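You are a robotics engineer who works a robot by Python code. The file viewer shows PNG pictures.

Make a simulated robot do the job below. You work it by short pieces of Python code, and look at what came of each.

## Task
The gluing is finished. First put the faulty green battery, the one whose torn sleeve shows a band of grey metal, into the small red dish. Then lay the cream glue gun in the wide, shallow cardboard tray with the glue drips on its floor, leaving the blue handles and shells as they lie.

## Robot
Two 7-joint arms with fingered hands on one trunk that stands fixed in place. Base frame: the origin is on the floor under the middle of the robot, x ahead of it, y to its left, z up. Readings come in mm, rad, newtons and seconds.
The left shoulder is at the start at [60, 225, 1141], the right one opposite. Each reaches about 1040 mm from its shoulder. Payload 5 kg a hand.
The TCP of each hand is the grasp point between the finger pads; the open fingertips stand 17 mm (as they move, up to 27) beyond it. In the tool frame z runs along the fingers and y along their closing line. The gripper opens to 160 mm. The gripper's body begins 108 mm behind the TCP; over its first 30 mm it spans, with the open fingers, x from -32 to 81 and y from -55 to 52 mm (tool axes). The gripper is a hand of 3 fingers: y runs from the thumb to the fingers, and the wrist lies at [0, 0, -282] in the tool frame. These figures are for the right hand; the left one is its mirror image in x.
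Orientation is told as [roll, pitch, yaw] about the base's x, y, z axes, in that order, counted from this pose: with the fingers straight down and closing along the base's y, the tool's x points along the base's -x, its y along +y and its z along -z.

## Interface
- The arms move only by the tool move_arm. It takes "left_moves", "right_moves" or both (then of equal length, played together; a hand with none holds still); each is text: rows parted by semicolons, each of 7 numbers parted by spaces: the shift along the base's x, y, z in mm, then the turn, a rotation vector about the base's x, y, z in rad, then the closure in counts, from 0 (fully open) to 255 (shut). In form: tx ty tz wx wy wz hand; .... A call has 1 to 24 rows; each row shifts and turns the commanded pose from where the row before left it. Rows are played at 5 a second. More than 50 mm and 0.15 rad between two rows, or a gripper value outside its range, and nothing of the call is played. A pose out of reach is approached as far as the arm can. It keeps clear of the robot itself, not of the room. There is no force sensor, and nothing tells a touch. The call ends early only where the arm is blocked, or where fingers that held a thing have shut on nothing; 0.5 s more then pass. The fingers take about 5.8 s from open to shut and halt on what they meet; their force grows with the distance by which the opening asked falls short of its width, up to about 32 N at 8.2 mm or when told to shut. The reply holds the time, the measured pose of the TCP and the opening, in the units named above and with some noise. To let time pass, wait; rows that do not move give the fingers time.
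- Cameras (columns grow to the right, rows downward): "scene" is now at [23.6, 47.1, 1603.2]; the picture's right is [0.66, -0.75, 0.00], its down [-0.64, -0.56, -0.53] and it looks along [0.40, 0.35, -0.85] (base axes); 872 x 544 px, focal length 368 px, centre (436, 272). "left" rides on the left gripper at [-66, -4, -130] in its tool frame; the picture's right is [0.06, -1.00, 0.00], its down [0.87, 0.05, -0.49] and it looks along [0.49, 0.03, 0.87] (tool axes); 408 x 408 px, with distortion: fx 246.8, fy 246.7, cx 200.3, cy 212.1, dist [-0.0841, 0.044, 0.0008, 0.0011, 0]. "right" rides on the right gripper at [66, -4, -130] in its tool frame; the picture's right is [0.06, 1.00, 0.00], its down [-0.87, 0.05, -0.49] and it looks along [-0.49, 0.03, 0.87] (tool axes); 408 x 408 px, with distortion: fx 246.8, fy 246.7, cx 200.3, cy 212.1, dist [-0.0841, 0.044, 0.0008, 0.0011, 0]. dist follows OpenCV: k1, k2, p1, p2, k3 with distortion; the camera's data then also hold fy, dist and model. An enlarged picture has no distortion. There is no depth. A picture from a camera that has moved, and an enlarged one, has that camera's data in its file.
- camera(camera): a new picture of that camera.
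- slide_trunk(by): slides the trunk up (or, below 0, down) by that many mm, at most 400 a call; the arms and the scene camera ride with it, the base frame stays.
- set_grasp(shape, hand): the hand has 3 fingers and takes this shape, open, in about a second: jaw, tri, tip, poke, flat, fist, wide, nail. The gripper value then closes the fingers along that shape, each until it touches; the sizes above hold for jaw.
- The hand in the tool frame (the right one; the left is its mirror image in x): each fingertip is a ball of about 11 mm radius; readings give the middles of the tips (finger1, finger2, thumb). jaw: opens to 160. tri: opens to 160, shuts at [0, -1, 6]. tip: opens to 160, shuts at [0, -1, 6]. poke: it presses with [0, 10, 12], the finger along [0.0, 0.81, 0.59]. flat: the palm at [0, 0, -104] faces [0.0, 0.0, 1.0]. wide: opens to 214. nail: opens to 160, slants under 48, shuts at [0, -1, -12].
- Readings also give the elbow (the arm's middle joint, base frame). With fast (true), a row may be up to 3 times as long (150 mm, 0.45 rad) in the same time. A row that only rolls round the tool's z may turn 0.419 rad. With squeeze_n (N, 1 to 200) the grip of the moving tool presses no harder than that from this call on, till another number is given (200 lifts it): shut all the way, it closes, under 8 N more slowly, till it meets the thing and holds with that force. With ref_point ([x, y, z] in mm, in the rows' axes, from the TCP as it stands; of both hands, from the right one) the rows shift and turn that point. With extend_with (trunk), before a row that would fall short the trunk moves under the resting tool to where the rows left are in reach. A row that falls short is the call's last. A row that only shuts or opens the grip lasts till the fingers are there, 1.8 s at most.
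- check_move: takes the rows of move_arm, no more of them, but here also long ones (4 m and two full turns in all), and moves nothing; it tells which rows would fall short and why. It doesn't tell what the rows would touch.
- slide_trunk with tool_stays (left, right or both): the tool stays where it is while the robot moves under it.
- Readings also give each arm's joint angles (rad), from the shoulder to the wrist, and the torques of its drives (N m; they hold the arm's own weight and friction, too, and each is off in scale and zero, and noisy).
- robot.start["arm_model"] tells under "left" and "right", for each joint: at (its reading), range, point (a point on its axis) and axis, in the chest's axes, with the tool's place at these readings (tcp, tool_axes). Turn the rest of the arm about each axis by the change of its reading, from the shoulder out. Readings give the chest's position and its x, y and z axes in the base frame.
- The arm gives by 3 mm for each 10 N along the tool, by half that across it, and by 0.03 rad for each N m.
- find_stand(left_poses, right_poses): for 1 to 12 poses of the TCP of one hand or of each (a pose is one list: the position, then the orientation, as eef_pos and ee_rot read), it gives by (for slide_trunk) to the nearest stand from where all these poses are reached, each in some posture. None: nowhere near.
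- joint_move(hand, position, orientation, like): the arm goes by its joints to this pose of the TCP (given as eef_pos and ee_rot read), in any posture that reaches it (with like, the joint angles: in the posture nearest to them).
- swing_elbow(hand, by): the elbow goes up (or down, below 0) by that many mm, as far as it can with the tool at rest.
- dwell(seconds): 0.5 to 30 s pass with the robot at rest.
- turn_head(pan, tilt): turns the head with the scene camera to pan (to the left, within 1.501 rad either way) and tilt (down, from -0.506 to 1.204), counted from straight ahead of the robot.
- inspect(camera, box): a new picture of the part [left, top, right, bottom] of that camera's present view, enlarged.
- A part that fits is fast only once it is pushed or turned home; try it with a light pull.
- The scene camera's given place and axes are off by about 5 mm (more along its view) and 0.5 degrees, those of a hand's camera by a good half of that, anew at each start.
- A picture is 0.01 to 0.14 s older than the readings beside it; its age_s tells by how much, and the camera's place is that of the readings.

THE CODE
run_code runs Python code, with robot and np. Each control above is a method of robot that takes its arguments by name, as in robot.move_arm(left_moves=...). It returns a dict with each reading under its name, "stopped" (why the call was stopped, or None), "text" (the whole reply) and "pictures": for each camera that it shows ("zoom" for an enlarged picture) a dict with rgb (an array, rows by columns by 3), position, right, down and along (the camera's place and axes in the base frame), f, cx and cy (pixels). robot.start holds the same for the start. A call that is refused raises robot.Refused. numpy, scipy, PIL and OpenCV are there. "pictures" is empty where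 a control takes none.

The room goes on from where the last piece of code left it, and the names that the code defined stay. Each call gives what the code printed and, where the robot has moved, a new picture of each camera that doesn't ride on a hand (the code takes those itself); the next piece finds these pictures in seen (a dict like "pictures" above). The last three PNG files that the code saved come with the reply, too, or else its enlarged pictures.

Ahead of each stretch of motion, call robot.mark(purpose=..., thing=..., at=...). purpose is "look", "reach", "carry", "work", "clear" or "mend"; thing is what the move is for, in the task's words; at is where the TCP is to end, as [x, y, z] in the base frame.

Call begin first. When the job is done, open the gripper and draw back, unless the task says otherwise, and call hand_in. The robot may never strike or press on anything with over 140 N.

Request:
begin()

```text
The code runs in /workdir/runs/start0.
time_s: 0.0
left_eef_pos: [362.2, 391.3, 1043.5]
left_ee_rot: [0.0, -0.002, -0.001]
left_finger_gap: 159.9
left_shape: jaw
left_fingertips: [[-14.9, 91.2, 6.6], [15.0, 90.4, 5.7], [0.0, -92.0, 5.0]]
left_joint angles: [0.398, -0.084, 0.094, 2.276, -0.703, 1.037, 1.25]
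left_joint torques: [-2.49, -10.81, 3.27, -7.66, 0.06, 0.0, -0.09]
left_elbow: [65.9, 363.3, 1520.7]
right_eef_pos: [629.4, 86.4, 983.7]
right_ee_rot: [0.001, 0.001, 0.001]
right_finger_gap: 160.2
right_shape: jaw
right_fingertips: [[14.9, 89.8, 7.3], [-15.1, 89.6, 6.8], [-0.7, -92.2, 4.9]]
right_joint angles: [-0.586, 0.983, -0.103, 1.236, -0.611, 1.316, -1.292]
right_joint torques: [-15.82, -27.62, 1.46, -10.11, -0.26, 0.18, -0.07]
right_elbow: [356.8, -109.0, 1387.8]
trunk travel left (down, up): [-529.0, 61.0]
chest position: [-0.0, -0.3, 1140.7]
chest axes: [[1.0, 0.0, -0.0001], [0.0, 1.0, -0.0001], [0.0001, 0.0001, 1.0]]
head pan, tilt: [0.719, 1.007]
at 0 s; pictures: scene
```

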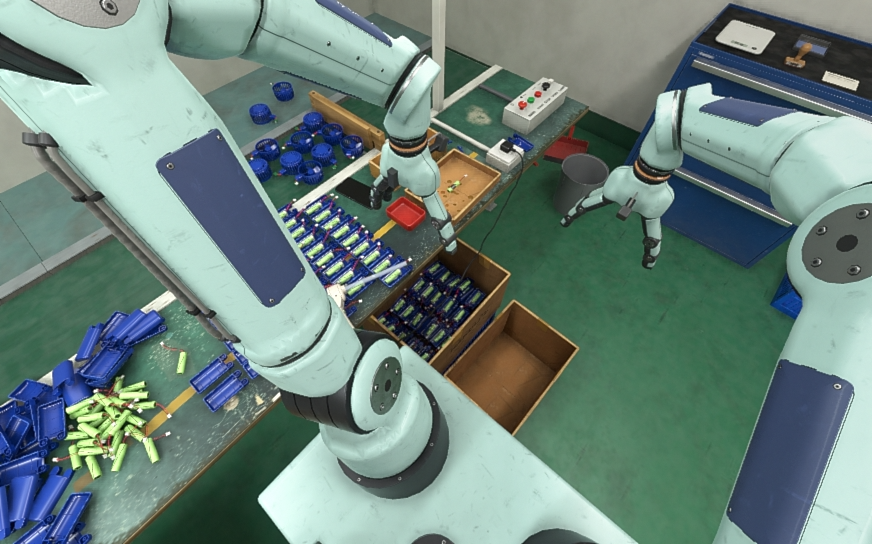

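```python
print(robot.start.keys())
print(robot.start['arm_model'])
p=robot.start['pictures']['scene']
print({k:v for k,v in p.items() if k!='rgb'})
from PIL import Image
def save(r,name,key=None):
    pics=r['pictures']
    k=key or list(pics.keys())[0]
    Image.fromarray(pics[k]['rgb']).save(name)
    return pics[k]
z1=save(robot.inspect(camera='scene',box=[270,130,530,330]),'z1.png')
z2=save(robot.inspect(camera='scene',box=[20,290,280,500]),'z2.png')
l0=save(robot.camera(camera='left'),'l0.png')
print({k:v for k,v in l0.items() if k!='rgb'})
print({k:v for k,v in z1.items() if k!='rgb'}, z1['rgb'].shape)
```

```text
dict_keys(['stopped', 'text', 'time_s', 'left_eef_pos', 'left_ee_rot', 'left_finger_gap', 'left_shape', 'left_fingertips', 'left_joint angles', 'left_joint torques', 'left_elbow', 'right_eef_pos', 'right_ee_rot', 'right_finger_gap', 'right_shape', 'right_fingertips', 'right_joint angles', 'right_joint torques', 'right_elbow', 'trunk travel left (down, up)', 'chest position', 'chest axes', 'head pan, tilt', 'pictures', 'arm_model'])
{'left': {'at': [0.39759, -0.08378, 0.09355, 2.27608, -0.70302, 1.0362, 1.25018], 'range': [[-2.25147, 2.25147], [-1.46608, 2.05949], [-2.56563, 2.56563], [0.03491, 2.56563], [-2.86234, 2.86234], [-2.86234, 2.86234], [-3.00197, 3.00197]], 'point': [[59.9, 166.1, -160.3], [59.9, 224.7, 0.1], [50.6, 262.2, 114.3], [65.9, 361.6, 379.7], [175.1, 382.4, 335.6], [361.1, 390.4, 183.8], [361.1, 390.4, 113.8]], 'axis': [[-0.0001, 0.3428, 0.9394], [-0.3871, 0.8662, -0.3161], [0.0773, -0.3111, -0.9472], [-0.2996, 0.8989, -0.3197], [-0.7742, -0.0332, 0.6321], [-0.2729, 0.8218, 0.5002], [-0.0001, -0.0001, 1.0]], 'slides': [False, False, False, False, False, False, False], 'tcp': [361.2, 390.4, -98.0], 'tool_axes': [[-1.0, 0.0001, -0.0001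], [0.0001, 1.0, 0.0001], [0.0001, 0.0001, -1.0]]}, 'right': {'at': [-0.58573, 0.98175, -0.10263, 1.23517, -0.61069, 1.31668, -1.29189], 'range': [[-2.25147, 2.25147], [-1.46608, 2.05949], [-2.56563, 2.56563], [0.03491, 2.56563], [-2.86234, 2.86234], [-2.86234, 2.86234], [-3.00197, 3.00197]], 'point': [[59.9, -166.4, -160.4], [59.9, -225.0, 0.1], [143.4, -195.9, 81.9], [358.3, -109.0, 245.7], [458.2, -45.1, 230.1], [630.3, 85.3, 124.8], [630.3, 85.3, 54.8]], 'axis': [[0.0001, 0.343, -0.9393], [-0.5529, 0.7827, 0.2858], [0.6928, 0.2412, 0.6796], [-0.5025, 0.8374, 0.2151], [0.7165, 0.5426, -0.4384], [-0.2384, 0.8326, -0.5], [0.0001, 0.0003, -1.0]], 'slides': [False, False, False, False, False, False, False], 'tcp': [630.4, 85.4, -157.0], 'tool_axes': [[-1.0, 0.0, -0.0001], [0.0, 1.0, 0.0002], [0.0001, 0.0003, -1.0]]}}
{'position': array([  23.6,   47.1, 1603.2]), 'right': array([ 6.592e-01, -7.520e-01,  1.000e-04]), 'down': array([-0.6355, -0.5571, -0.5347]), 'along': array([ 0.4021,  0.3524, -0.8451]), 'f': 368.4, 'cx': 436.0, 'cy': 272.0, 'age_s': 0.028}
{'position': array([ 429.2,  386.1, 1170.9]), 'right': array([-0.0623, -0.9981, -0.0013]), 'down': array([-0.8693,  0.0536,  0.4913]), 'along': array([-0.4902,  0.0317, -0.871 ]), 'f': 246.8, 'cx': 200.3, 'cy': 212.1, 'fy': 246.7, 'dist': array([-0.0841,  0.044 ,  0.0008,  0.0011,  0.    ]), 'model': 'radial', 'age_s': 0.031}
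{'position': array([  23.6,   47.1, 1603.2]), 'right': array([ 6.592e-01, -7.520e-01,  1.000e-04]), 'down': array([-0.6355, -0.5571, -0.5347]), 'along': array([ 0.4021,  0.3524, -0.8451]), 'f': 1002.0, 'cx': 533.9, 'cy': 386.2, 'age_s': 0.028} (544, 872, 3)
at 0 s; pictures: z1.png, z2.png, l0.png
```

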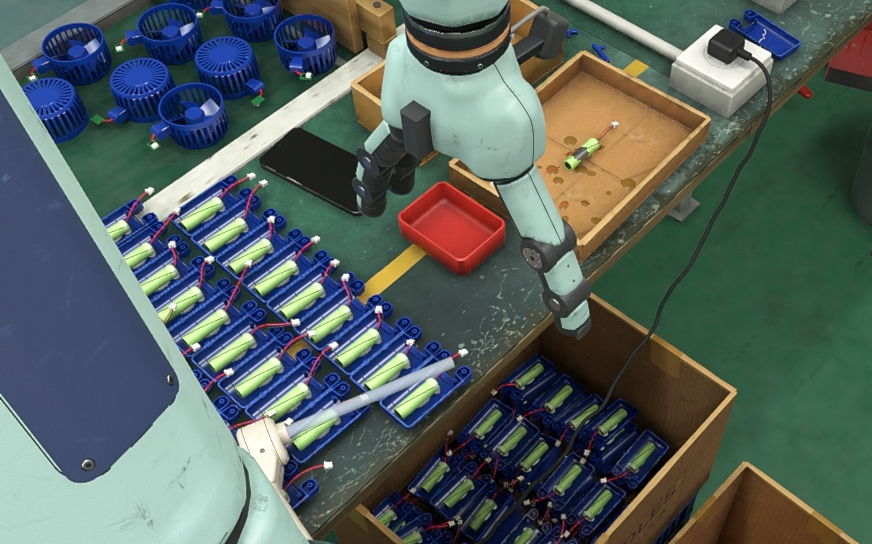

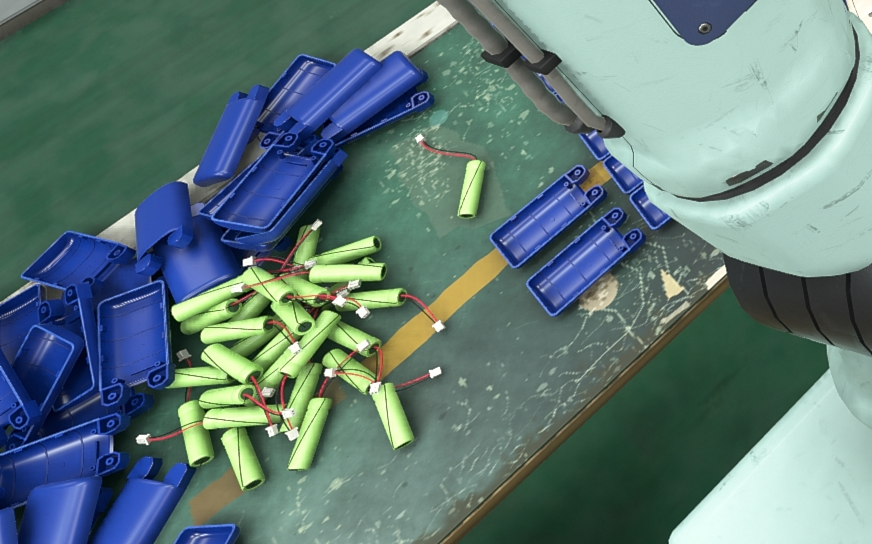

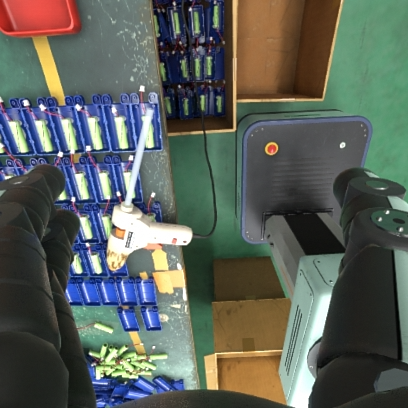

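```python
z3=save(robot.inspect(camera='left',box=[90,180,210,300]),'z3.png')
z4=save(robot.inspect(camera='scene',box=[380,135,520,245]),'z4.png')
z5=save(robot.inspect(camera='left',box=[80,80,240,240]),'z5.png')
for z in (z3,z4,z5): print({k:v for k,v in z.items() if k!='rgb'}, z['rgb'].shape)
```

```text
{'position': array([ 429.2,  386.1, 1170.9]), 'right': array([-0.0623, -0.9981, -0.0013]), 'down': array([-0.8693,  0.0536,  0.4913]), 'along': array([-0.4902,  0.0317, -0.871 ]), 'f': 819.1, 'cx': 375.5, 'cy': 108.8, 'age_s': 0.031} (408, 408, 3)
{'position': array([  23.6,   47.1, 1603.2]), 'right': array([ 6.592e-01, -7.520e-01,  1.000e-04]), 'down': array([-0.6355, -0.5571, -0.5347]), 'along': array([ 0.4021,  0.3524, -0.8451]), 'f': 1821.8, 'cx': 366.8, 'cy': 677.5, 'age_s': 0.028} (544, 872, 3)
{'position': array([ 429.2,  386.1, 1170.9]), 'right': array([-0.0623, -0.9981, -0.0013]), 'down': array([-0.8693,  0.0536,  0.4913]), 'along': array([-0.4902,  0.0317, -0.871 ]), 'f': 608.0, 'cx': 307.7, 'cy': 337.8, 'age_s': 0.031} (408, 408, 3)
at 0 s; pictures: z3.png, z4.png, z5.png
```

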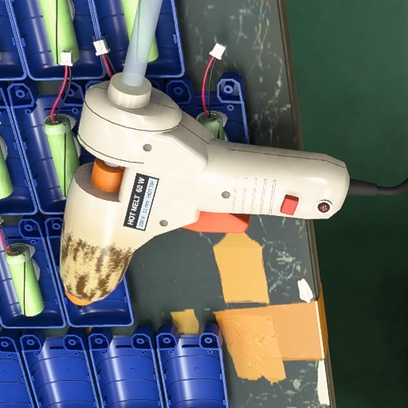

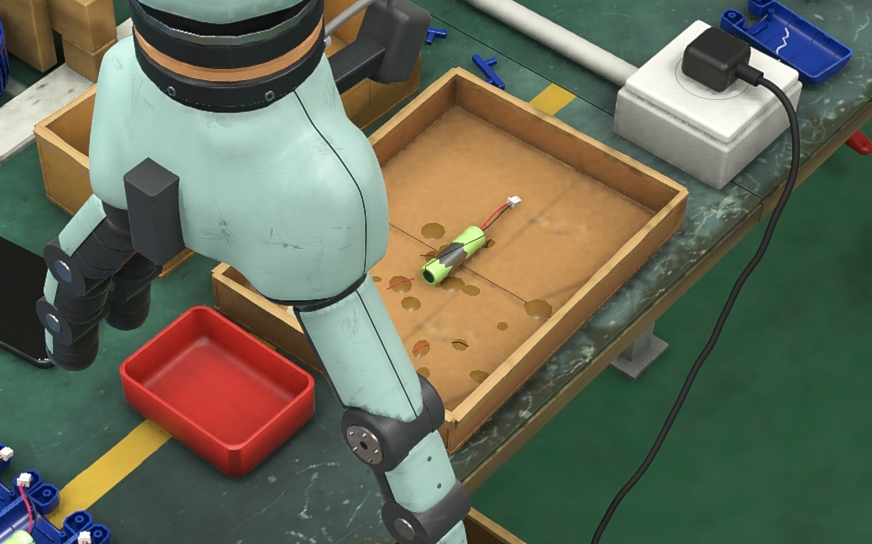

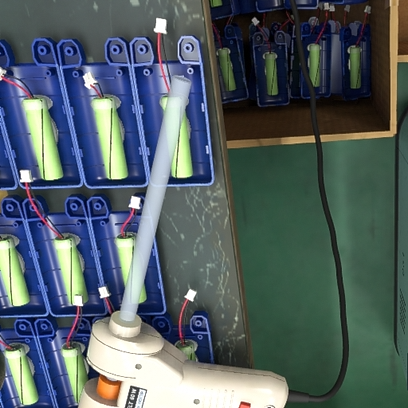

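```python
import cv2
from scipy.spatial.transform import Rotation as Rot
def ray(p,u,v):
    if 'dist' in p:
        K=np.array([[p['f'],0,p['cx']],[0,p['fy'],p['cy']],[0,0,1]])
        x,y=cv2.undistortPoints(np.array([[[u,v]]],float),K,np.array(p['dist'],float))[0,0]
    else:
        x=(u-p['cx'])/p['f'];y=(v-p['cy'])/p['f']
    d=np.array(p['along'])+x*np.array(p['right'])+y*np.array(p['down'])
    return np.array(p['position'],float),d/np.linalg.norm(d)
def onz(p,u,v,z):
    o,d=ray(p,u,v); return o+d*(z-o[2])/d[2]
def tri(*obs):
    A=np.zeros((3,3));b=np.zeros(3);R=[]
    for p,u,v in obs:
        o,d=ray(p,u,v);M=np.eye(3)-np.outer(d,d);A+=M;b+=M@o;R.append((o,M))
    X=np.linalg.solve(A,b)
    return X.round(1),[round(float(np.linalg.norm(M@(X-o))),1) for o,M in R]
def proj(p,X):
    d=np.array(X,float)-p['position']
    z=d@p['along'];x=d@p['right']/z;y=d@p['down']/z
    if 'dist' in p:
        k1,k2,p1,p2,k3=p['dist'];r2=x*x+y*y;s=1+k1*r2+k2*r2*r2+k3*r2**3
        x,y=x*s+2*p1*x*y+p2*(r2+2*x*x),y*s+p1*(r2+2*y*y)+2*p2*x*y
        return np.array([p['cx']+p['f']*x,p['cy']+p['fy']*y])
    return np.array([p['cx']+p['f']*x,p['cy']+p['f']*y])
def up(p,name,s=2):
    Image.fromarray(p['rgb']).resize((p['rgb'].shape[1]*s,p['rgb'].shape[0]*s),Image.LANCZOS).save(name)
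r0=robot.camera(camera='right')['pictures']['right']; up(r0,'r0.png')
z6=robot.inspect(camera='left',box=[0,0,170,170])['pictures']['zoom']; up(z6,'z6.png')
z7=save(robot.inspect(camera='scene',box=[310,190,450,320]),'z7.png')
```

```text
at 0 s; pictures: r0.png, z6.png, z7.png
```

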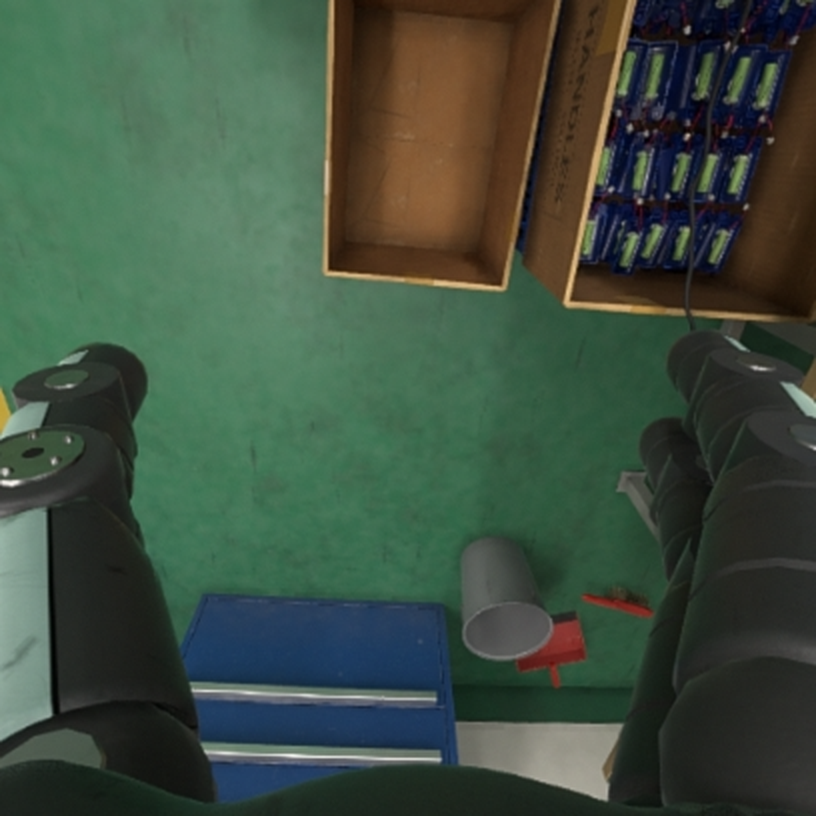

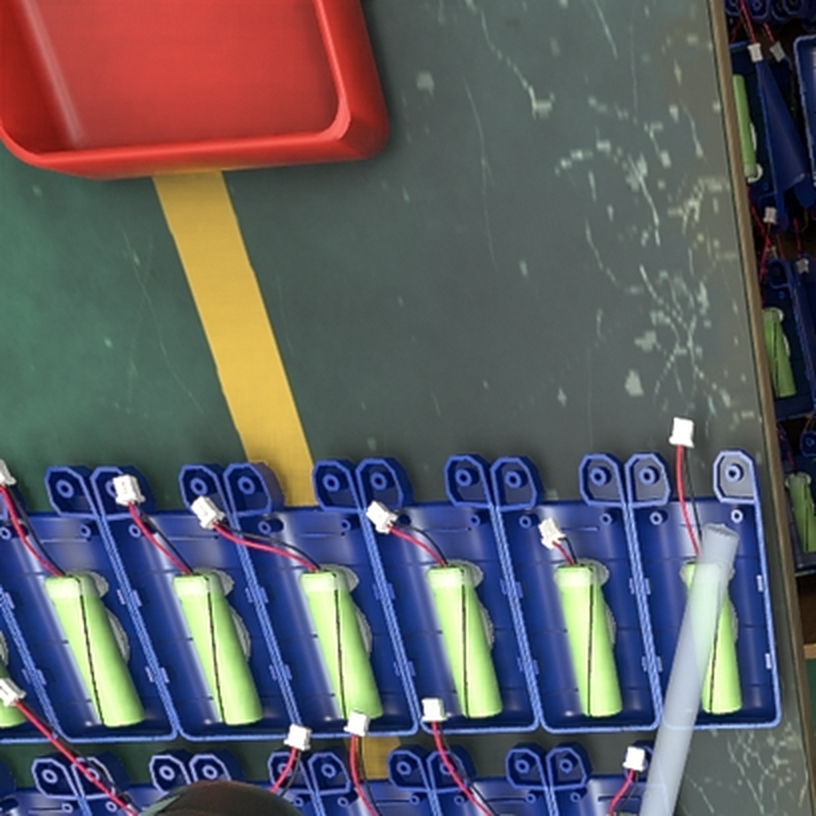

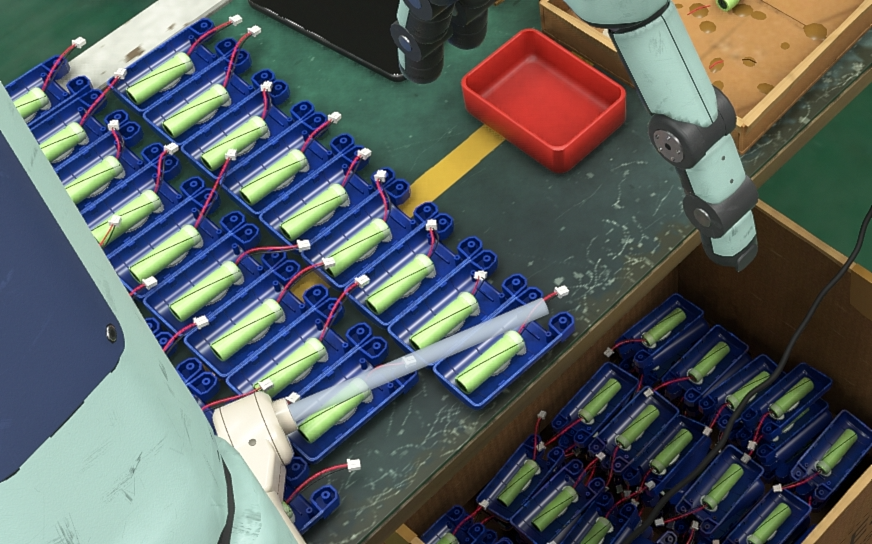

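```python
S=robot.start['pictures']['scene']
print('conn last',tri((z7,562,291),(z6,682/2,432/2)))
print('conn 2',tri((z7,480,275),(z6,551/2,533/2)))
print('conn 3',tri((z7,431,225),(z6,379/2,517/2)))
print('stick end',tri((z7,545,307),(z6,722/2,532/2)))
print('stick root',tri((z7,293,413),(z3,133,84)))
print('screw',tri((z7,252,441),(z3,147,147)))
print('hole last',tri((z7,564,321),(z6,735/2,470/2)))
print('dish corner top',tri((z7,561,147),(z6,340/2,138/2)))
print('dish corner top2',tri((z7,463,81),(z6,15/2,152/2)))
print('yellow1',tri((z7,505,140),(z6,221/2,172/2)))
for z in (760,770,780,790,800,810):
    print(z,'edge',onz(z7,560,326,z),onz(z7,420,465,z),onz(z6,745/2,260/2,z),onz(z3,300,170,z))
    print('   yellow', onz(z7,440,192,z),onz(z6,275/2,340/2,z),onz(z7,440,160,z),onz(z6,205/2,340/2,z))
```

```text
conn last (array([416.2, 482.6, 746.3]), [4.1, 4.1])
conn 2 (array([388.5, 534. , 745.7]), [3.3, 3.3])
conn 3 (array([397.8, 594.2, 740.1]), [1.9, 1.9])
stick end (array([387.3, 468.6, 773.3]), [3.8, 3.8])
stick root (array([226.9, 535.1, 770.3]), [1.6, 1.6])
screw (array([194.2, 530.5, 784.3]), [1.8, 1.8])
hole last (array([402.9, 468.2, 739.3]), [4.5, 4.5])
dish corner top (array([501.4, 566.9, 752.7]), [1.7, 1.7])
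dish corner top2 (array([507.7, 675.5, 736.7]), [1.2, 1.2])
yellow1 (array([502.6, 628.5, 709.8]), [2.3, 2.3])
760 edge [387.31737782 461.46596407 760.        ] [256.2148329  456.11074618 760.        ] [463.83689888 448.32010905 760.        ] [158.57016399 449.00496725 760.        ]
   yellow [412.81740962 599.54075113 760.        ] [452.21987165 599.26604249 760.        ] [432.57684559 619.86241601 760.        ] [453.59458374 621.27926933 760.        ]
770 edge [383.00384155 456.55175672 770.        ] [253.45611809 451.26004947 770.        ] [462.99394685 446.80586936 770.        ] [165.15643403 447.47406028 770.        ]
   yellow [408.20145363 592.98903444 770.        ] [451.65964114 594.07825854 770.        ] [427.72655093 613.06969286 770.        ] [453.00089711 615.55575341 770.        ]
780 edge [378.69030529 451.63754936 780.        ] [250.69740328 446.40935277 780.        ] [462.15099482 445.29162966 780.        ] [171.74270407 445.94315332 780.        ]
   yellow [403.58549763 586.43731776 780.        ] [451.09941064 588.89047459 780.        ] [422.87625628 606.27696971 780.        ] [452.40721048 609.83223749 780.        ]
790 edge [374.37676903 446.72334201 790.        ] [247.93868847 441.55865606 790.        ] [461.30804279 443.77738997 790.        ] [178.32897411 444.41224635 790.        ]
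   yellow [398.96954163 579.88560107 790.        ] [450.53918013 583.70269064 790.        ] [418.02596162 599.48424656 790.        ] [451.81352384 604.10872156 790.        ]
800 edge [370.06323276 441.80913466 800.        ] [245.17997366 436.70795936 800.        ] [460.46509076 442.26315027 800.        ] [184.91524416 442.88133938 800.        ]
   yellow [394.35358564 573.33388438 800.        ] [449.97894962 578.51490669 800.        ] [413.17566696 592.69152341 800.        ] [451.21983721 598.38520564 800.        ]
810 edge [365.7496965 436.8949273 810.       ] [242.42125885 431.85726265 810.        ] [459.62213874 440.74891058 810.        ] [191.5015142  441.35043242 810.        ]
   yellow [389.73762964 566.78216769 810.        ] [449.41871911 573.32712274 810.        ] [408.3253723  585.89880026 810.        ] [450.62615058 592.66168971 810.        ]
at 0 s; pictures: none, as the robot has not moved
```

```python
np.set_printoptions(precision=1,suppress=True)
z8=save(robot.inspect(camera='scene',box=[430,165,485,205]),'z8.png')
T=722
print('bat',onz(z4,430,275,T+12),onz(z4,480,235,T+12),'conn',onz(z4,514,202,T+8))
print('tray rim',[onz(z4,u,v,T+35) for u,v in [(457,68),(688,190),(452,422),(213,271)]])
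print('tray bottom',[onz(z4,u,v,T) for u,v in [(457,104),(681,226),(450,457),(217,305)]])
print('dish rim',[onz(z4,u,v,T+30) for u,v in [(197,303),(318,378),(238,452),(117,369)]])
print('socket',onz(z4,745,72,T+70))
print('gun', [onz(z3,u,v,765) for u,v in [(80,303),(133,84),(210,170),(345,185),(270,148),(265,218),(220,230)]])
print('gun top', [onz(z3,u,v,784) for u,v in [(147,147),(226,194),(163,224),(289,204)]])
print(z8['f'])
```

```text
bat [699.6 584.4 734. ] [749.6 583.  734. ] conn [792.5 588.  730. ]
tray rim [array([845.8, 684.2, 757. ]), array([853.4, 491.8, 757. ]), array([597.2, 481.5, 757. ]), array([592.8, 676.9, 757. ])]
tray bottom [array([850.1, 685.8, 722. ]), array([856.2, 493.3, 722. ]), array([598.5, 482.4, 722. ]), array([595.9, 679.6, 722. ])]
dish rim [array([569.3, 668.8, 752. ]), array([573.2, 568.8, 752. ]), array([498. , 565.7, 752. ]), array([496.6, 667.4, 752. ])]
socket [935.4 510.8 792. ]
gun [array([ 66.5, 603.8, 765. ]), array([225. , 535.3, 765. ]), array([165.1, 501.6, 765. ]), array([149.5, 422.4, 765. ]), array([178.3, 464.1, 765. ]), array([128. , 473.5, 765. ]), array([120.5, 502.6, 765. ])]
gun top [array([194.9, 528.8, 784. ]), array([160.5, 489.7, 784. ]), array([141.4, 530. , 784. ]), array([151.2, 454.2, 784. ])]
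5009.9
at 0 s; pictures: z8.png
```

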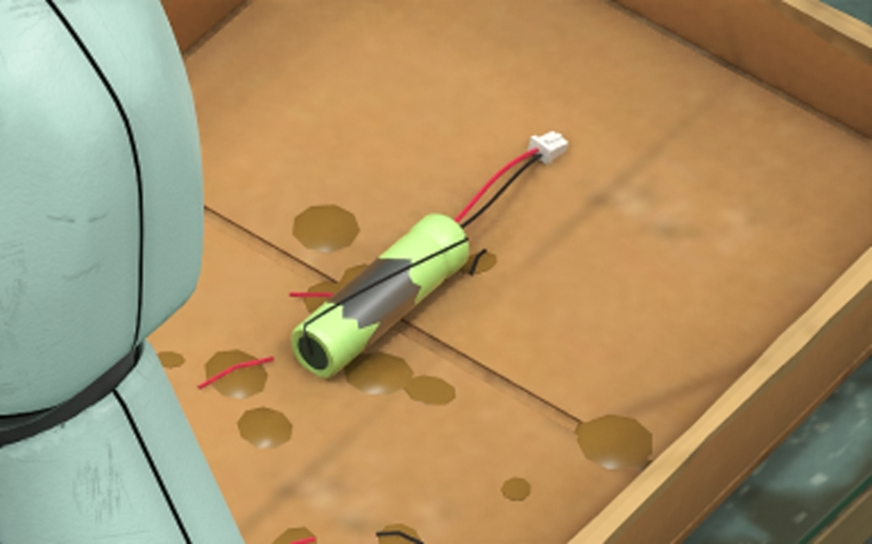

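```python
cmd={'p':np.array([361.6,390.6,1043.0]),'R':Rot.identity(),'g':0.0}
def fmt(rows): return '; '.join(' '.join('%.4f'%x for x in r[:6])+' %d'%round(r[6]) for r in rows)
def ease(t): return t*t*(3-2*t)
def make_rows(pts,Rs,gs):
    rows=[];p=cmd['p'];R=cmd['R']
    for q,Q,g in zip(pts,Rs,gs):
        rows.append(list(q-p)+list((Q*R.inv()).as_rotvec())+[g]);p=q;R=Q
    return rows
def line(p,rpy=None,g=None,n=10,gfirst=True):
    p=np.array(p,float);R1=cmd['R'] if rpy is None else Rot.from_euler('xyz',rpy)
    g=cmd['g'] if g is None else g
    dv=(R1*cmd['R'].inv()).as_rotvec()
    s=[ease((i+1)/n) for i in range(n)]
    return [cmd['p']+(p-cmd['p'])*k for k in s],[Rot.from_rotvec(dv*k)*cmd['R'] for k in s],[g if gfirst else cmd['g']+(g-cmd['g'])*k for k in s]
def show(r):
    print('t',r['time_s'],'stopped',r['stopped'])
    for k in ('left_eef_pos','left_ee_rot','left_finger_gap','left_fingertips','left_joint angles','left_joint torques','left_elbow','chest position'): print('  ',k,list(r[k]) if hasattr(r[k],'__len__') else r[k])
def play(path,**kw):
    global last
    rows=make_rows(*path)
    r=robot.move_arm(left_moves=fmt(rows),**kw)
    cmd['p']=path[0][-1];cmd['R']=path[1][-1];cmd['g']=path[2][-1]
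    last=r;show(r);print('   cmd',cmd['p'])
    if r['stopped']: print(r['text'])
    return r
print(robot.check_move(left_moves='355 190 -163 0 0 0 150; 8 4 -140 0 0 0 150; 0 0 70 0 0 0 150; -190 30 0 0 0 1.57 150; 0 0 -70 0 0 0 150; 0 0 130 0 0 0 150; -380 -140 0 0 0 0 150; 0 0 -100 0 0 0 150')['text'])
print(robot.check_move(left_moves='355 190 -163 0 0 0 150; 8 4 -140 0 0 0 150; 0 0 70 0 0 0 150; -190 30 0 0 0 -1.57 150; 0 0 -70 0 0 0 150; 0 0 130 0 0 0 150; -380 -140 0 0 0 0 150; 0 0 -100 0 0 0 150')['text'])
```

```text
left hand would fall short: row 2, 7, 8 (row 2: the arm is stretched; short by 18.0 mm and 0.0 rad; the last pose is in reach with the trunk moved by 50.0 mm; with extend_with the robot looks for a place from which the rows are in reach)
left fingertips at the last pose, as now bent (base frame): [[63.0, 490.0, 764.0], [63.0, 460.0, 764.0], [246.0, 474.0, 765.0]]
left hand would fall short: row 2, 7, 8 (row 2: the arm is stretched; short by 18.0 mm and 0.0 rad; the last pose is in reach with the trunk moved by 50.0 mm; with extend_with the robot looks for a place from which the rows are in reach)
left fingertips at the last pose, as now bent (base frame): [[245.0, 460.0, 764.0], [245.0, 490.0, 764.0], [62.0, 474.0, 765.0]]
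at 0 s; pictures: scene
```

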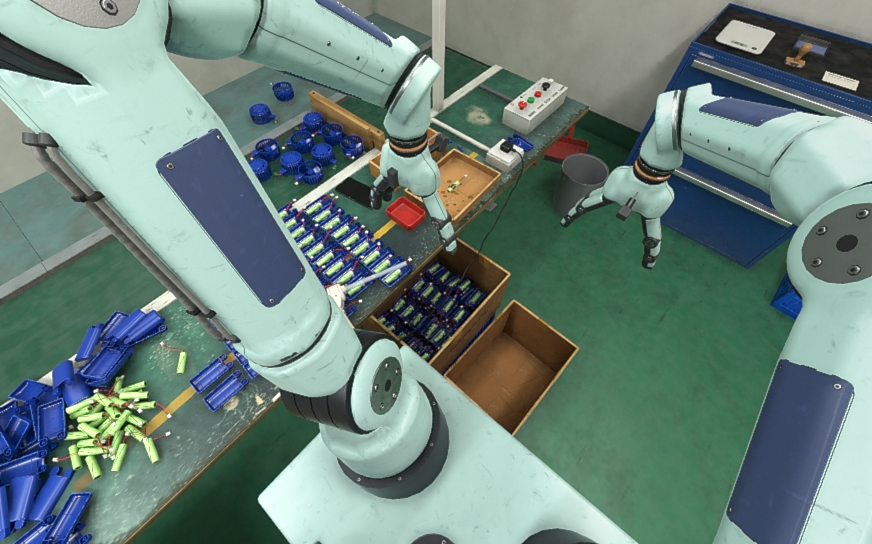

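```python
print(robot.check_move(left_moves='-205 85 -150 0 0 1.57 150; 0 0 -120 0 0 0 150')['text'])
print(robot.check_move(left_moves='-205 85 -150 0 0 -1.57 150; 0 0 -120 0 0 0 150')['text'])
print(robot.check_move(left_moves='-205 140 -150 0 0 -0.4 150; 0 0 -120 0 0 0 150')['text'])
for poses in ([[725,584,740,0,0,0]],[[155,475,770,0,0,1.4]],[[155,475,770,0,0,-1.7]],[[725,584,740,0,0,0],[535,617,745,0,0,1.57],[155,475,770,0,0,1.4],[700,540,760,0,0,1.4]],[[725,584,740,0,0,0],[535,617,745,0,0,-1.57],[155,475,770,0,0,-1.7],[700,540,760,0,0,-1.7]]):
    print(robot.find_stand(left_poses=poses)['text'])
M=robot.start['arm_model']['left']
def fk(q,chest=np.array([0,-0.3,1140.7])):
    R=np.eye(3);t=np.zeros(3);pts=[]
    for i in range(7):
        a=np.array(M['axis'][i]);a=a/np.linalg.norm(a);c=np.array(M['point'][i])
        pts.append(R@c+t+chest)
        Ri=Rot.from_rotvec(a*(q[i]-M['at'][i])).as_matrix()
        t=R@(c-Ri@c)+t;R=R@Ri
    return R@np.array(M['tcp'])+t+chest,R,pts
from scipy.optimize import least_squares
lo=np.array(M['range'])[:,0];hi=np.array(M['range'])[:,1]
def ik(p,rpy,dz=0,q0=None):
    q0=np.array(M['at']) if q0 is None else np.array(q0)
    Rt=Rot.from_euler('xyz',rpy)
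    def f(q):
        P,R,_=fk(q,np.array([0,-0.3,1140.7+dz]))
        return np.r_[P-p,300*(Rot.from_matrix(R)*Rt.inv()).as_rotvec(),0.5*(q-q0)]
    s=least_squares(f,np.clip(q0,lo+.03,hi-.03),bounds=(lo+.02,hi-.02))
    return s.x,np.linalg.norm(s.fun[:6]),fk(s.x,np.array([0,-0.3,1140.7+dz]))[2][3]
for dz in (50,0,-50,-100,-150,-200):
    print(dz)
    for p,rpy in (([725,584,740],[0,0,0]),([725,584,820],[0,0,0]),([535,617,745],[0,0,1.57]),([535,617,745],[0,0,-1.57]),([155,475,770],[0,0,1.4]),([155,475,770],[0,0,-1.7]),([155,475,860],[0,0,-1.7]),([700,540,760],[0,0,-1.7])):
        q,e,el=ik(np.array(p),rpy,dz);print('  ',p,rpy,[round(x,2) for x in q],round(e,1),el)
```

```text
.78), np.float64(-0.76), np.float64(2.54), np.float64(-0.64), np.float64(-0.57), np.float64(-0.28)] 0.0 [ 300.5  490.4 1375.8]
   [155, 475, 860] [0, 0, -1.7] [np.float64(2.23), np.float64(0.66), np.float64(1.22), np.float64(2.55), np.float64(-1.83), np.float64(0.86), np.float64(-0.06)] 19.8 [ -69.3  542.2 1403.4]
   [700, 540, 760] [0, 0, -1.7] [np.float64(0.57), np.float64(1.26), np.float64(0.2), np.float64(0.77), np.float64(-0.92), np.float64(1.19), np.float64(-0.68)] 0.0 [ 396.2  447.2 1201.3]
0
   [725, 584, 740] [0, 0, 0] [np.float64(0.52), np.float64(1.46), np.float64(-0.01), np.float64(0.21), np.float64(-0.75), np.float64(1.54), np.float64(0.65)] 4.6 [ 410.6  414.  1078.1]
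   [725, 584, 820] [0, 0, 0] [np.float64(0.49), np.float64(1.29), np.float64(0.01), np.float64(0.35), np.float64(-0.81), np.float64(1.6), np.float64(0.66)] 0.0 [ 410.6  424.  1146.6]
   [535, 617, 745] [0, 0, 1.57] [np.float64(0.55), np.float64(0.89), np.float64(-0.27), np.float64(1.41), np.float64(-0.29), np.float64(0.74), np.float64(2.33)] 0.0 [ 341.2  473.5 1288. ]
   [535, 617, 745] [0, 0, -1.57] [np.float64(0.87), np.float64(0.89), np.float64(0.27), np.float64(1.41), np.float64(-0.95), np.float64(0.88), np.float64(-0.44)] 0.0 [ 283.8  536.4 1264.9]
   [155, 475, 770] [0, 0, 1.4] [np.float64(1.29), np.float64(0.44), np.float64(0.07), np.float64(2.55), np.float64(0.86), np.float64(-0.24), np.float64(0.99)] 12.8 [ 119.4  528.1 1399.8]
   [155, 475, 770] [0, 0, -1.7] [np.float64(0.55), np.float64(0.57), np.float64(-0.77), np.float64(2.55), np.float64(-0.96), np.float64(-0.34), np.float64(-0.15)] 12.7 [ 251.2  475.5 1392.3]
   [155, 475, 860] [0, 0, -1.7] [np.float64(2.23), np.float64(0.27), np.float64(1.14), np.float64(2.55), np.float64(-1.24), np.float64(0.5), np.float64(-0.37)] 22.9 [  12.5  467.  1459.8]
   [700, 540, 760] [0, 0, -1.7] [np.float64(0.56), np.float64(1.16), np.float64(0.21), np.float64(0.85), np.float64(-0.93), np.float64(1.23), np.float64(-0.68)] 0.0 [ 389.9  451.3 1191. ]
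-50
   [725, 584, 740] [0, 0, 0] [np.float64(0.5), np.float64(1.38), np.float64(0.01), np.float64(0.24), np.float64(-0.8), np.float64(1.62), np.float64(0.63)] 0.2 [ 412.9  417.6 1060.6]
   [725, 584, 820] [0, 0, 0] [np.float64(0.47), np.float64(1.21), np.float64(0.0), np.float64(0.38), np.float64(-0.82), np.float64(1.67), np.float64(0.64)] 0.0 [ 408.3  424.5 1128.7]
   [535, 617, 745] [0, 0, 1.57] [np.float64(0.52), np.float64(0.8), np.float64(-0.26), np.float64(1.44), np.float64(-0.34), np.float64(0.81), np.float64(2.33)] 0.0 [ 326.3  467.1 1272.5]
   [535, 617, 745] [0, 0, -1.57] [np.float64(0.86), np.float64(0.8), np.float64(0.28), np.float64(1.44), np.float64(-0.92), np.float64(0.94), np.float64(-0.49)] 0.0 [ 272.6  528.4 1249.6]
   [155, 475, 770] [0, 0, 1.4] [np.float64(0.56), np.float64(0.34), np.float64(-0.72), np.float64(2.55), np.float64(1.06), np.float64(0.13), np.float64(0.65)] 21.1 [ 182.8  451.7 1400.8]
   [155, 475, 770] [0, 0, -1.7] [np.float64(2.23), np.float64(0.59), np.float64(1.21), np.float64(2.55), np.float64(-1.74), np.float64(0.79), np.float64(-0.09)] 20.9 [ -54.9  530.8 1327. ]
   [155, 475, 860] [0, 0, -1.7] [np.float64(2.14), np.float64(-0.09), np.float64(0.94), np.float64(2.55), np.float64(-0.26), np.float64(0.43), np.float64(-1.29)] 19.6 [  93.2  368.2 1466.4]
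   [700, 540, 760] [0, 0, -1.7] [np.float64(0.54), np.float64(1.08), np.float64(0.21), np.float64(0.89), np.float64(-0.93), np.float64(1.29), np.float64(-0.7)] 0.0 [ 382.8  451.3 1175.3]
-100
   [725, 584, 740] [0, 0, 0] [np.float64(0.48), np.float64(1.25), np.float64(0.01), np.float64(0.38), np.float64(-0.81), np.float64(1.62), np.float64(0.66)] 0.0 [ 409.4  425.  1061.8]
   [725, 584, 820] [0, 0, 0] [np.float64(0.44), np.float64(1.19), np.float64(-0.03), np.float64(0.29), np.float64(-0.86), np.float64(1.82), np.float64(0.55)] 0.1 [ 410.2  419.  1088.6]
   [535, 617, 745] [0, 0, 1.57] [np.float64(0.5), np.float64(0.71), np.float64(-0.26), np.float64(1.46), np.float64(-0.39), np.float64(0.9), np.float64(2.32)] 0.0 [ 309.6  460.3 1252.7]
   [535, 617, 745] [0, 0, -1.57] [np.float64(0.85), np.float64(0.71), np.float64(0.28), np.float64(1.45), np.float64(-0.89), np.float64(1.02), np.float64(-0.54)] 0.0 [ 261.3  518.  1230.8]
   [155, 475, 770] [0, 0, 1.4] [np.float64(2.23), np.float64(0.19), np.float64(1.12), np.float64(2.55), np.float64(-1.06), np.float64(0.45), np.float64(2.58)] 22.9 [  30.5  447.7 1375.7]
   [155, 475, 770] [0, 0, -1.7] [np.float64(2.23), np.float64(0.19), np.float64(1.12), np.float64(2.55), np.float64(-1.06), np.float64(0.45), np.float64(-0.52)] 22.8 [  30.5  447.7 1375.7]
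   [155, 475, 860] [0, 0, -1.7] [np.float64(-0.32), np.float64(-0.66), np.float64(-1.04), np.float64(2.55), np.float64(-1.35), np.float64(1.2), np.float64(-0.53)] 9.8 [-147.4  435.1 1315.6]
   [700, 540, 760] [0, 0, -1.7] [np.float64(0.52), np.float64(1.0), np.float64(0.21), np.float64(0.9), np.float64(-0.93), np.float64(1.36), np.float64(-0.73)] 0.0 [ 375.8  448.2 1154.8]
-150
   [725, 584, 740] [0, 0, 0] [np.float64(0.46), np.float64(1.2), np.float64(-0.0), np.float64(0.37), np.float64(-0.83), np.float64(1.71), np.float64(0.61)] 0.0 [ 408.2  423.1 1036.3]
   [725, 584, 820] [0, 0, 0] [np.float64(0.41), np.float64(1.17), np.float64(-0.09), np.float64(0.21), np.float64(-0.87), np.float64(1.95), np.float64(0.46)] 3.7 [ 411.1  414.3 1050. ]
   [535, 617, 745] [0, 0, 1.57] [np.float64(0.49), np.float64(0.63), np.float64(-0.24), np.float64(1.45), np.float64(-0.44), np.float64(1.0), np.float64(2.3)] 0.0 [ 292.2  453.4 1228.4]
   [535, 617, 745] [0, 0, -1.57] [np.float64(0.82), np.float64(0.64), np.float64(0.28), np.float64(1.45), np.float64(-0.86), np.float64(1.1), np.float64(-0.6)] 0.0 [ 250.4  505.9 1208.4]
   [155, 475, 770] [0, 0, 1.4] [np.float64(2.23), np.float64(-0.17), np.float64(1.0), np.float64(2.55), np.float64(-0.06), np.float64(0.46), np.float64(1.59)] 18.3 [ 114.   345.9 1371.8]
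   [155, 475, 770] [0, 0, -1.7] [np.float64(1.94), np.float64(-0.12), np.float64(0.74), np.float64(2.55), np.float64(-0.24), np.float64(0.46), np.float64(-1.33)] 18.2 [  91.2  354.7 1371.5]
   [155, 475, 860] [0, 0, -1.7] [np.float64(0.18), np.float64(-0.51), np.float64(-0.63), np.float64(2.52), np.float64(-0.99), np.float64(1.06), np.float64(-0.79)] 0.0 [-110.5  342.1 1337.2]
   [700, 540, 760] [0, 0, -1.7] [np.float64(0.49), np.float64(0.94), np.float64(0.2), np.float64(0.89), np.float64(-0.93), np.float64(1.45), np.float64(-0.78)] 0.0 [ 369.6  442.7 1129.6]
-200
   [725, 584, 740] [0, 0, 0] [np.float64(0.43), np.float64(1.21), np.float64(-0.06), np.float64(0.21), np.float64(-0.87), np.float64(1.9), np.float64(0.49)] 0.9 [412.6 415.4 985.1]
   [725, 584, 820] [0, 0, 0] [np.float64(0.39), np.float64(1.11), np.float64(-0.13), np.float64(0.21), np.float64(-0.87), np.float64(2.03), np.float64(0.42)] 10.2 [ 407.   412.  1025.7]
   [535, 617, 745] [0, 0, 1.57] [np.float64(0.47), np.float64(0.56), np.float64(-0.23), np.float64(1.43), np.float64(-0.5), np.float64(1.12), np.float64(2.28)] 0.0 [ 275.4  446.5 1199.8]
   [535, 617, 745] [0, 0, -1.57] [np.float64(0.8), np.float64(0.57), np.float64(0.27), np.float64(1.43), np.float64(-0.84), np.float64(1.2), np.float64(-0.67)] 0.0 [ 240.4  492.8 1182.1]
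   [155, 475, 770] [0, 0, 1.4] [np.float64(1.37), np.float64(-0.26), np.float64(0.21), np.float64(2.55), np.float64(-0.32), np.float64(0.64), np.float64(1.77)] 7.3 [  54.2  297.  1337.8]
   [155, 475, 770] [0, 0, -1.7] [np.float64(-0.16), np.float64(-0.56), np.float64(-0.94), np.float64(2.55), np.float64(-1.22), np.float64(1.08), np.float64(-0.6)] 7.1 [-127.   404.  1250.1]
   [155, 475, 860] [0, 0, -1.7] [np.float64(0.18), np.float64(-0.6), np.float64(-0.52), np.float64(2.44), np.float64(-1.0), np.float64(1.29), np.float64(-0.88)] 0.0 [-139.5  328.1 1276. ]
   [700, 540, 760] [0, 0, -1.7] [np.float64(0.46), np.float64(0.9), np.float64(0.18), np.float64(0.84), np.float64(-0.95), np.float64(1.56), np.float64(-0.84)] 0.0 [ 365.3  435.3 1099.4]
at 0 s; pictures: scene
```

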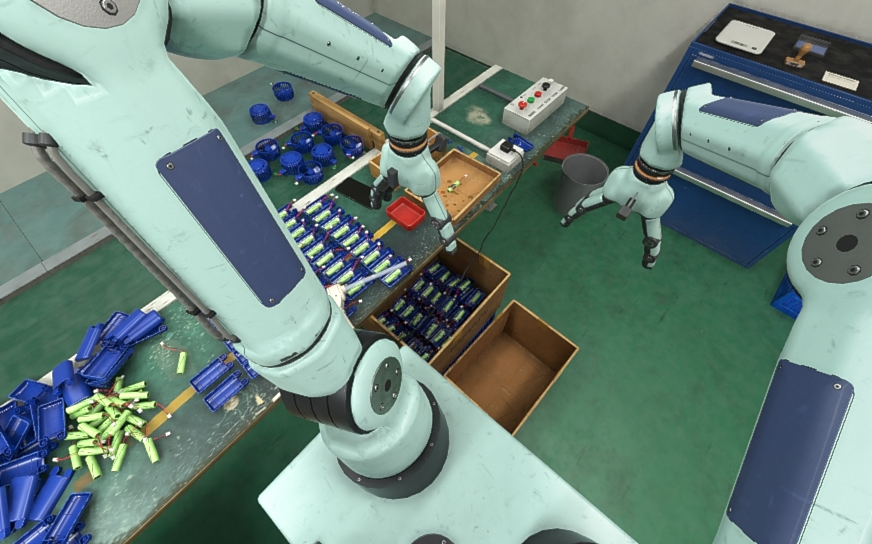

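```python
def chk(s):
    print(s,'\n   ->',robot.check_move(left_moves=s)['text'].split('\n')[0])
chk('-205 85 -150 0 0 1.57 150; 0 0 -120 0 0 0 150')
chk('-205 85 -150 0 0 -1.57 150; 0 0 -120 0 0 0 150')
chk('-205 140 -150 0 0 -0.4 150; 0 0 -120 0 0 0 150')
for a in (-0.08,-0.12,-0.2):
    chk('355 190 -163 0 %f 0 150; 8 4 -140 0 0 0 150; 0 0 70 0 0 0 150'%a)
for poses in ([[725,584,740,0,0,0]],[[715,584,740,0,0,0]],[[155,475,770,0,0,1.4]],[[155,475,770,0,0,-1.7]],[[155,530,770,0,0,-0.4]],[[155,530,850,0,0,-0.4]]):
    print(poses,robot.find_stand(left_poses=poses)['text'])
print(np.linalg.norm(np.array(M['point'][3])-M['point'][1]),np.linalg.norm(np.array(M['point'][3])-M['point'][5]))
for q4 in (0.035,0.2,0.3,0.4,0.5,0.6,2.3,2.4,2.5,2.56):
    q=np.array(M['at']);q[3]=q4;pts=fk(q)[2];print(q4,np.linalg.norm(pts[5]-pts[1]))
```

```text
-205 85 -150 0 0 1.57 150; 0 0 -120 0 0 0 150 
   -> left hand would fall short: row 1, 2 (row 1: joint 4 at its end (1 is at the shoulder); short by 96.0 mm and 0.576 rad; the last pose is in reach with the trunk moved by 50.0 mm; with extend_with the robot looks for a place from which the rows are in reach)
-205 85 -150 0 0 -1.57 150; 0 0 -120 0 0 0 150 
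   -> left hand would fall short: row 1, 2 (row 1: joint 4 at its end (1 is at the shoulder); short by 96.0 mm and 0.576 rad; the last pose is in reach with the trunk moved by 50.0 mm; with extend_with the robot looks for a place from which the rows are in reach)
-205 140 -150 0 0 -0.4 150; 0 0 -120 0 0 0 150 
   -> every row is in reach
355 190 -163 0 -0.080000 0 150; 8 4 -140 0 0 0 150; 0 0 70 0 0 0 150 
   -> every row is in reach
355 190 -163 0 -0.120000 0 150; 8 4 -140 0 0 0 150; 0 0 70 0 0 0 150 
   -> every row is in reach
355 190 -163 0 -0.200000 0 150; 8 4 -140 0 0 0 150; 0 0 70 0 0 0 150 
   -> every row is in reach
[[725, 584, 740, 0, 0, 0]] by: None
[[715, 584, 740, 0, 0, 0]] by: None
[[155, 475, 770, 0, 0, 1.4]] by: -300.0
[[155, 475, 770, 0, 0, -1.7]] by: -300.0
[[155, 530, 770, 0, 0, -0.4]] by: 0.0
[[155, 530, 850, 0, 0, -0.4]] by: 0.0
403.5762257616273 355.45645302905956
0.035 756.262051502986
0.2 759.0289306024342
0.3 758.202829266345
0.4 755.489270529678
0.5 750.8951197949841
0.6 744.432003183846
2.3 382.0176599814207
2.4 349.0531550648807
2.5 315.2953735434431
2.56 294.7062491682018
at 0 s; pictures: scene
```

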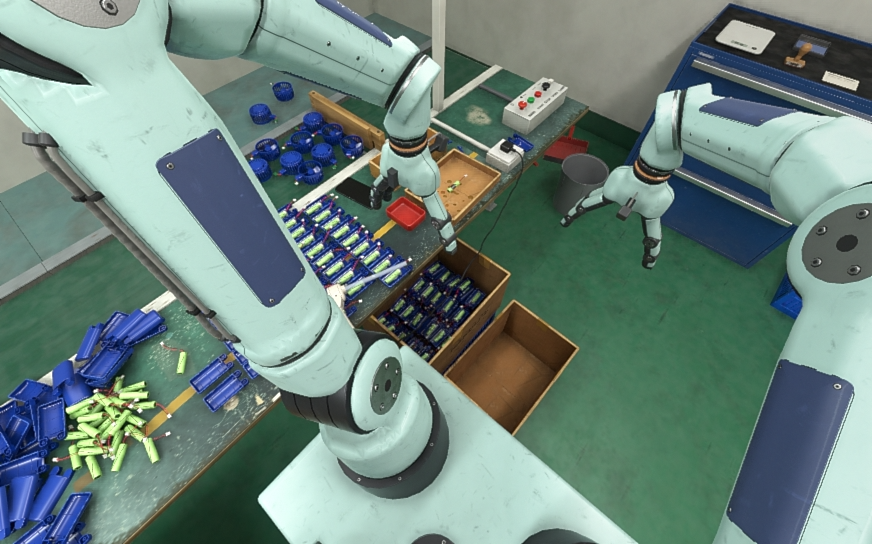

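```python
robot.mark(purpose='reach',thing='faulty green battery',at=[724,584,745])
path=line([714,580,850],[0,-0.09,0],170,n=18)
print(robot.check_move(left_moves=fmt(make_rows(*path)))['text'])
r=play(path)
l1=robot.camera(camera='left')['pictures']['left'];up(l1,'l1.png')
print({k:v for k,v in l1.items() if k!='rgb'})
u,v=proj(l1,[740,584,732]);print(u,v)
z9=robot.inspect(camera='left',box=[int(u-65),int(v-65),int(u+65),int(v+65)])['pictures']['zoom'];up(z9,'z9.png')
```

```text
every row is in reach
left fingertips at the last pose, as now bent (base frame): [[729.0, 671.0, 845.0], [699.0, 671.0, 843.0], [714.0, 488.0, 845.0]]
t 4.0 stopped None
   left_eef_pos [712.7, 579.4, 849.6]
   left_ee_rot [-0.005, -0.087, -0.002]
   left_finger_gap 52.2
   left_fingertips [[-15.1, 36.7, 6.9], [15.6, 37.6, 5.7], [0.3, -38.2, 3.7]]
   left_joint angles [0.513, 1.023, 0.052, 0.838, -0.696, 1.246, 0.857]
   left_joint torques [-9.47, -31.51, 2.72, -8.89, 0.2, -0.1, -0.06]
   left_elbow [376.1, 448.5, 1246.9]
   chest position [-0.0, -0.3, 1140.7]
   cmd [714. 580. 850.]
{'position': array([768. , 576.8, 984.3]), 'right': array([-0.1, -1. , -0. ]), 'down': array([-0.9,  0.1,  0.4]), 'along': array([-0.4,  0. , -0.9]), 'f': 246.8, 'cx': 200.3, 'cy': 212.1, 'fy': 246.7, 'dist': array([-0.1,  0. ,  0. ,  0. ,  0. ]), 'model': 'radial', 'age_s': 0.041}
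195.15433613810794 132.60916255597448
at 4 s; pictures: scene, l1.png, z9.png
```

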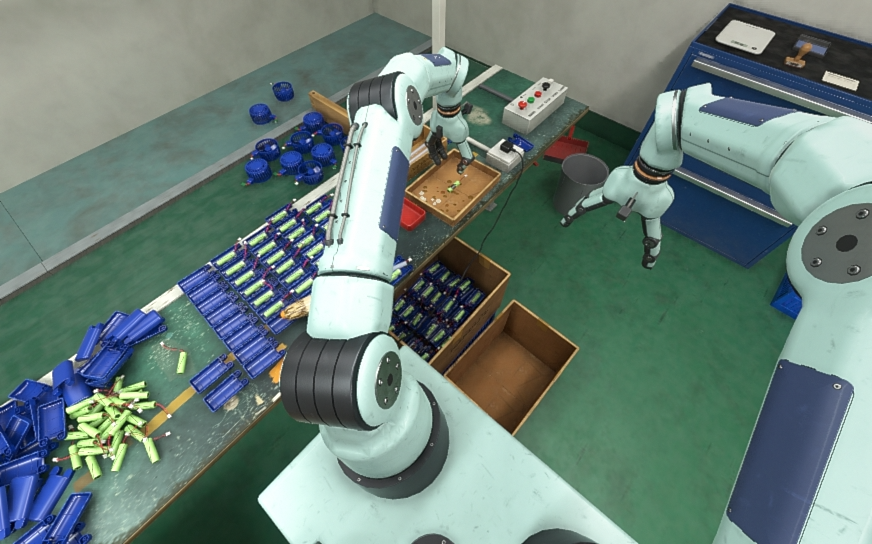

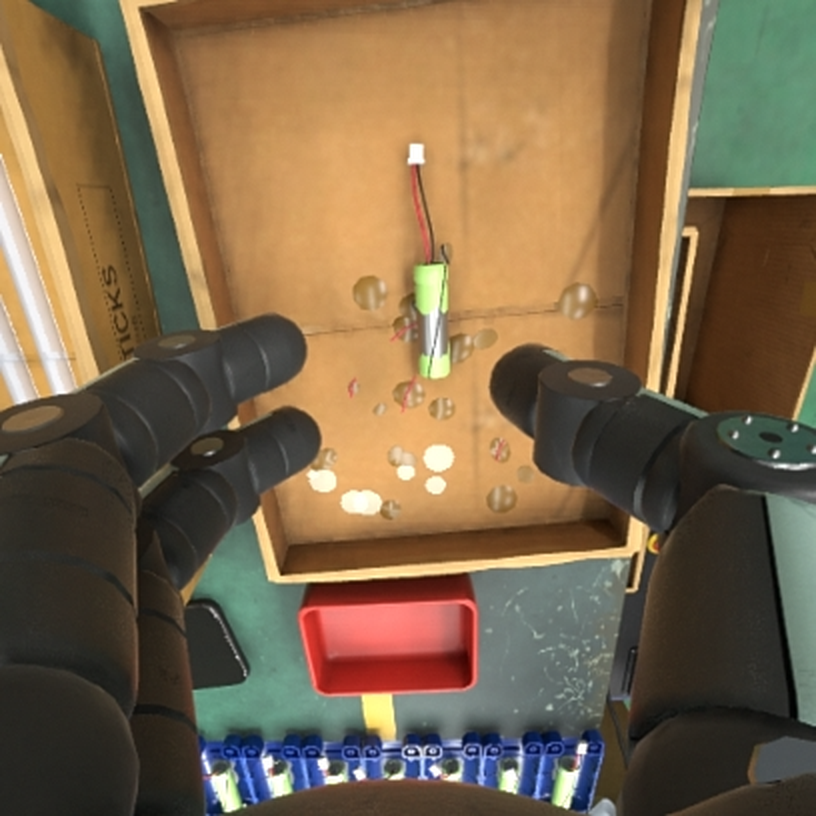

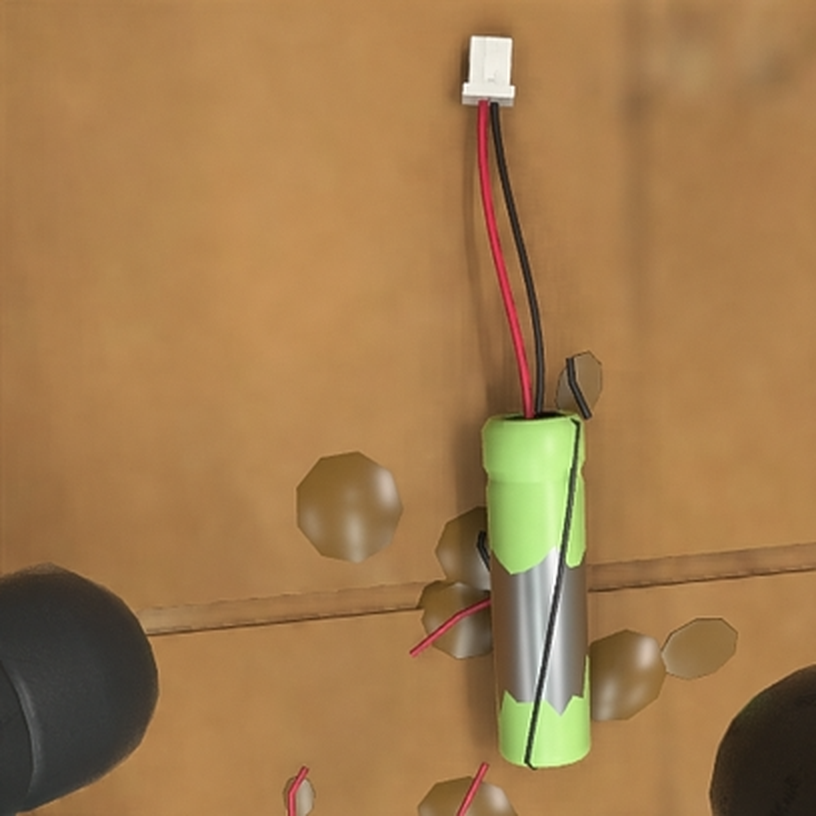

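```python
print('drip1',tri((z8,326,228),(z9,349/2,507/2)))
print('drip2',tri((z8,430,390),(z9,699/2,648/2)))
print('drip3',tri((z8,615,442),(l1,577/2,300/2)))
print('wire end',tri((z8,290,294),(z9,412/2,655/2)))
print('conn',tri((z8,549,144),(z9,490/2,66/2)))
print('wire root',tri((z8,458,221),(z9,528/2,412/2)))
za=robot.inspect(camera='left',box=[120,240,330,408])['pictures']['zoom'];up(za,'za.png')
zb=save(robot.inspect(camera='scene',box=[390,130,515,235]),'zb.png')
zc=save(robot.inspect(camera='scene',box=[220,260,340,390]),'zc.png')
S1=seen['scene']
```

```text
drip1 (array([726.3, 598.5, 742.9]), [4.8, 4.8])
drip2 (array([700.3, 543.9, 746.1]), [5.5, 5.5])
drip3 (array([716.6, 500.6, 747.5]), [6.4, 6.4])
wire end (array([702.4, 590. , 744.4]), [4.5, 4.5])
conn (array([784.1, 574.2, 745.9]), [6.5, 6.5])
wire root (array([740.1, 569.8, 754.4]), [4.5, 4.5])
at 4 s; pictures: za.png, zb.png, zc.png
```

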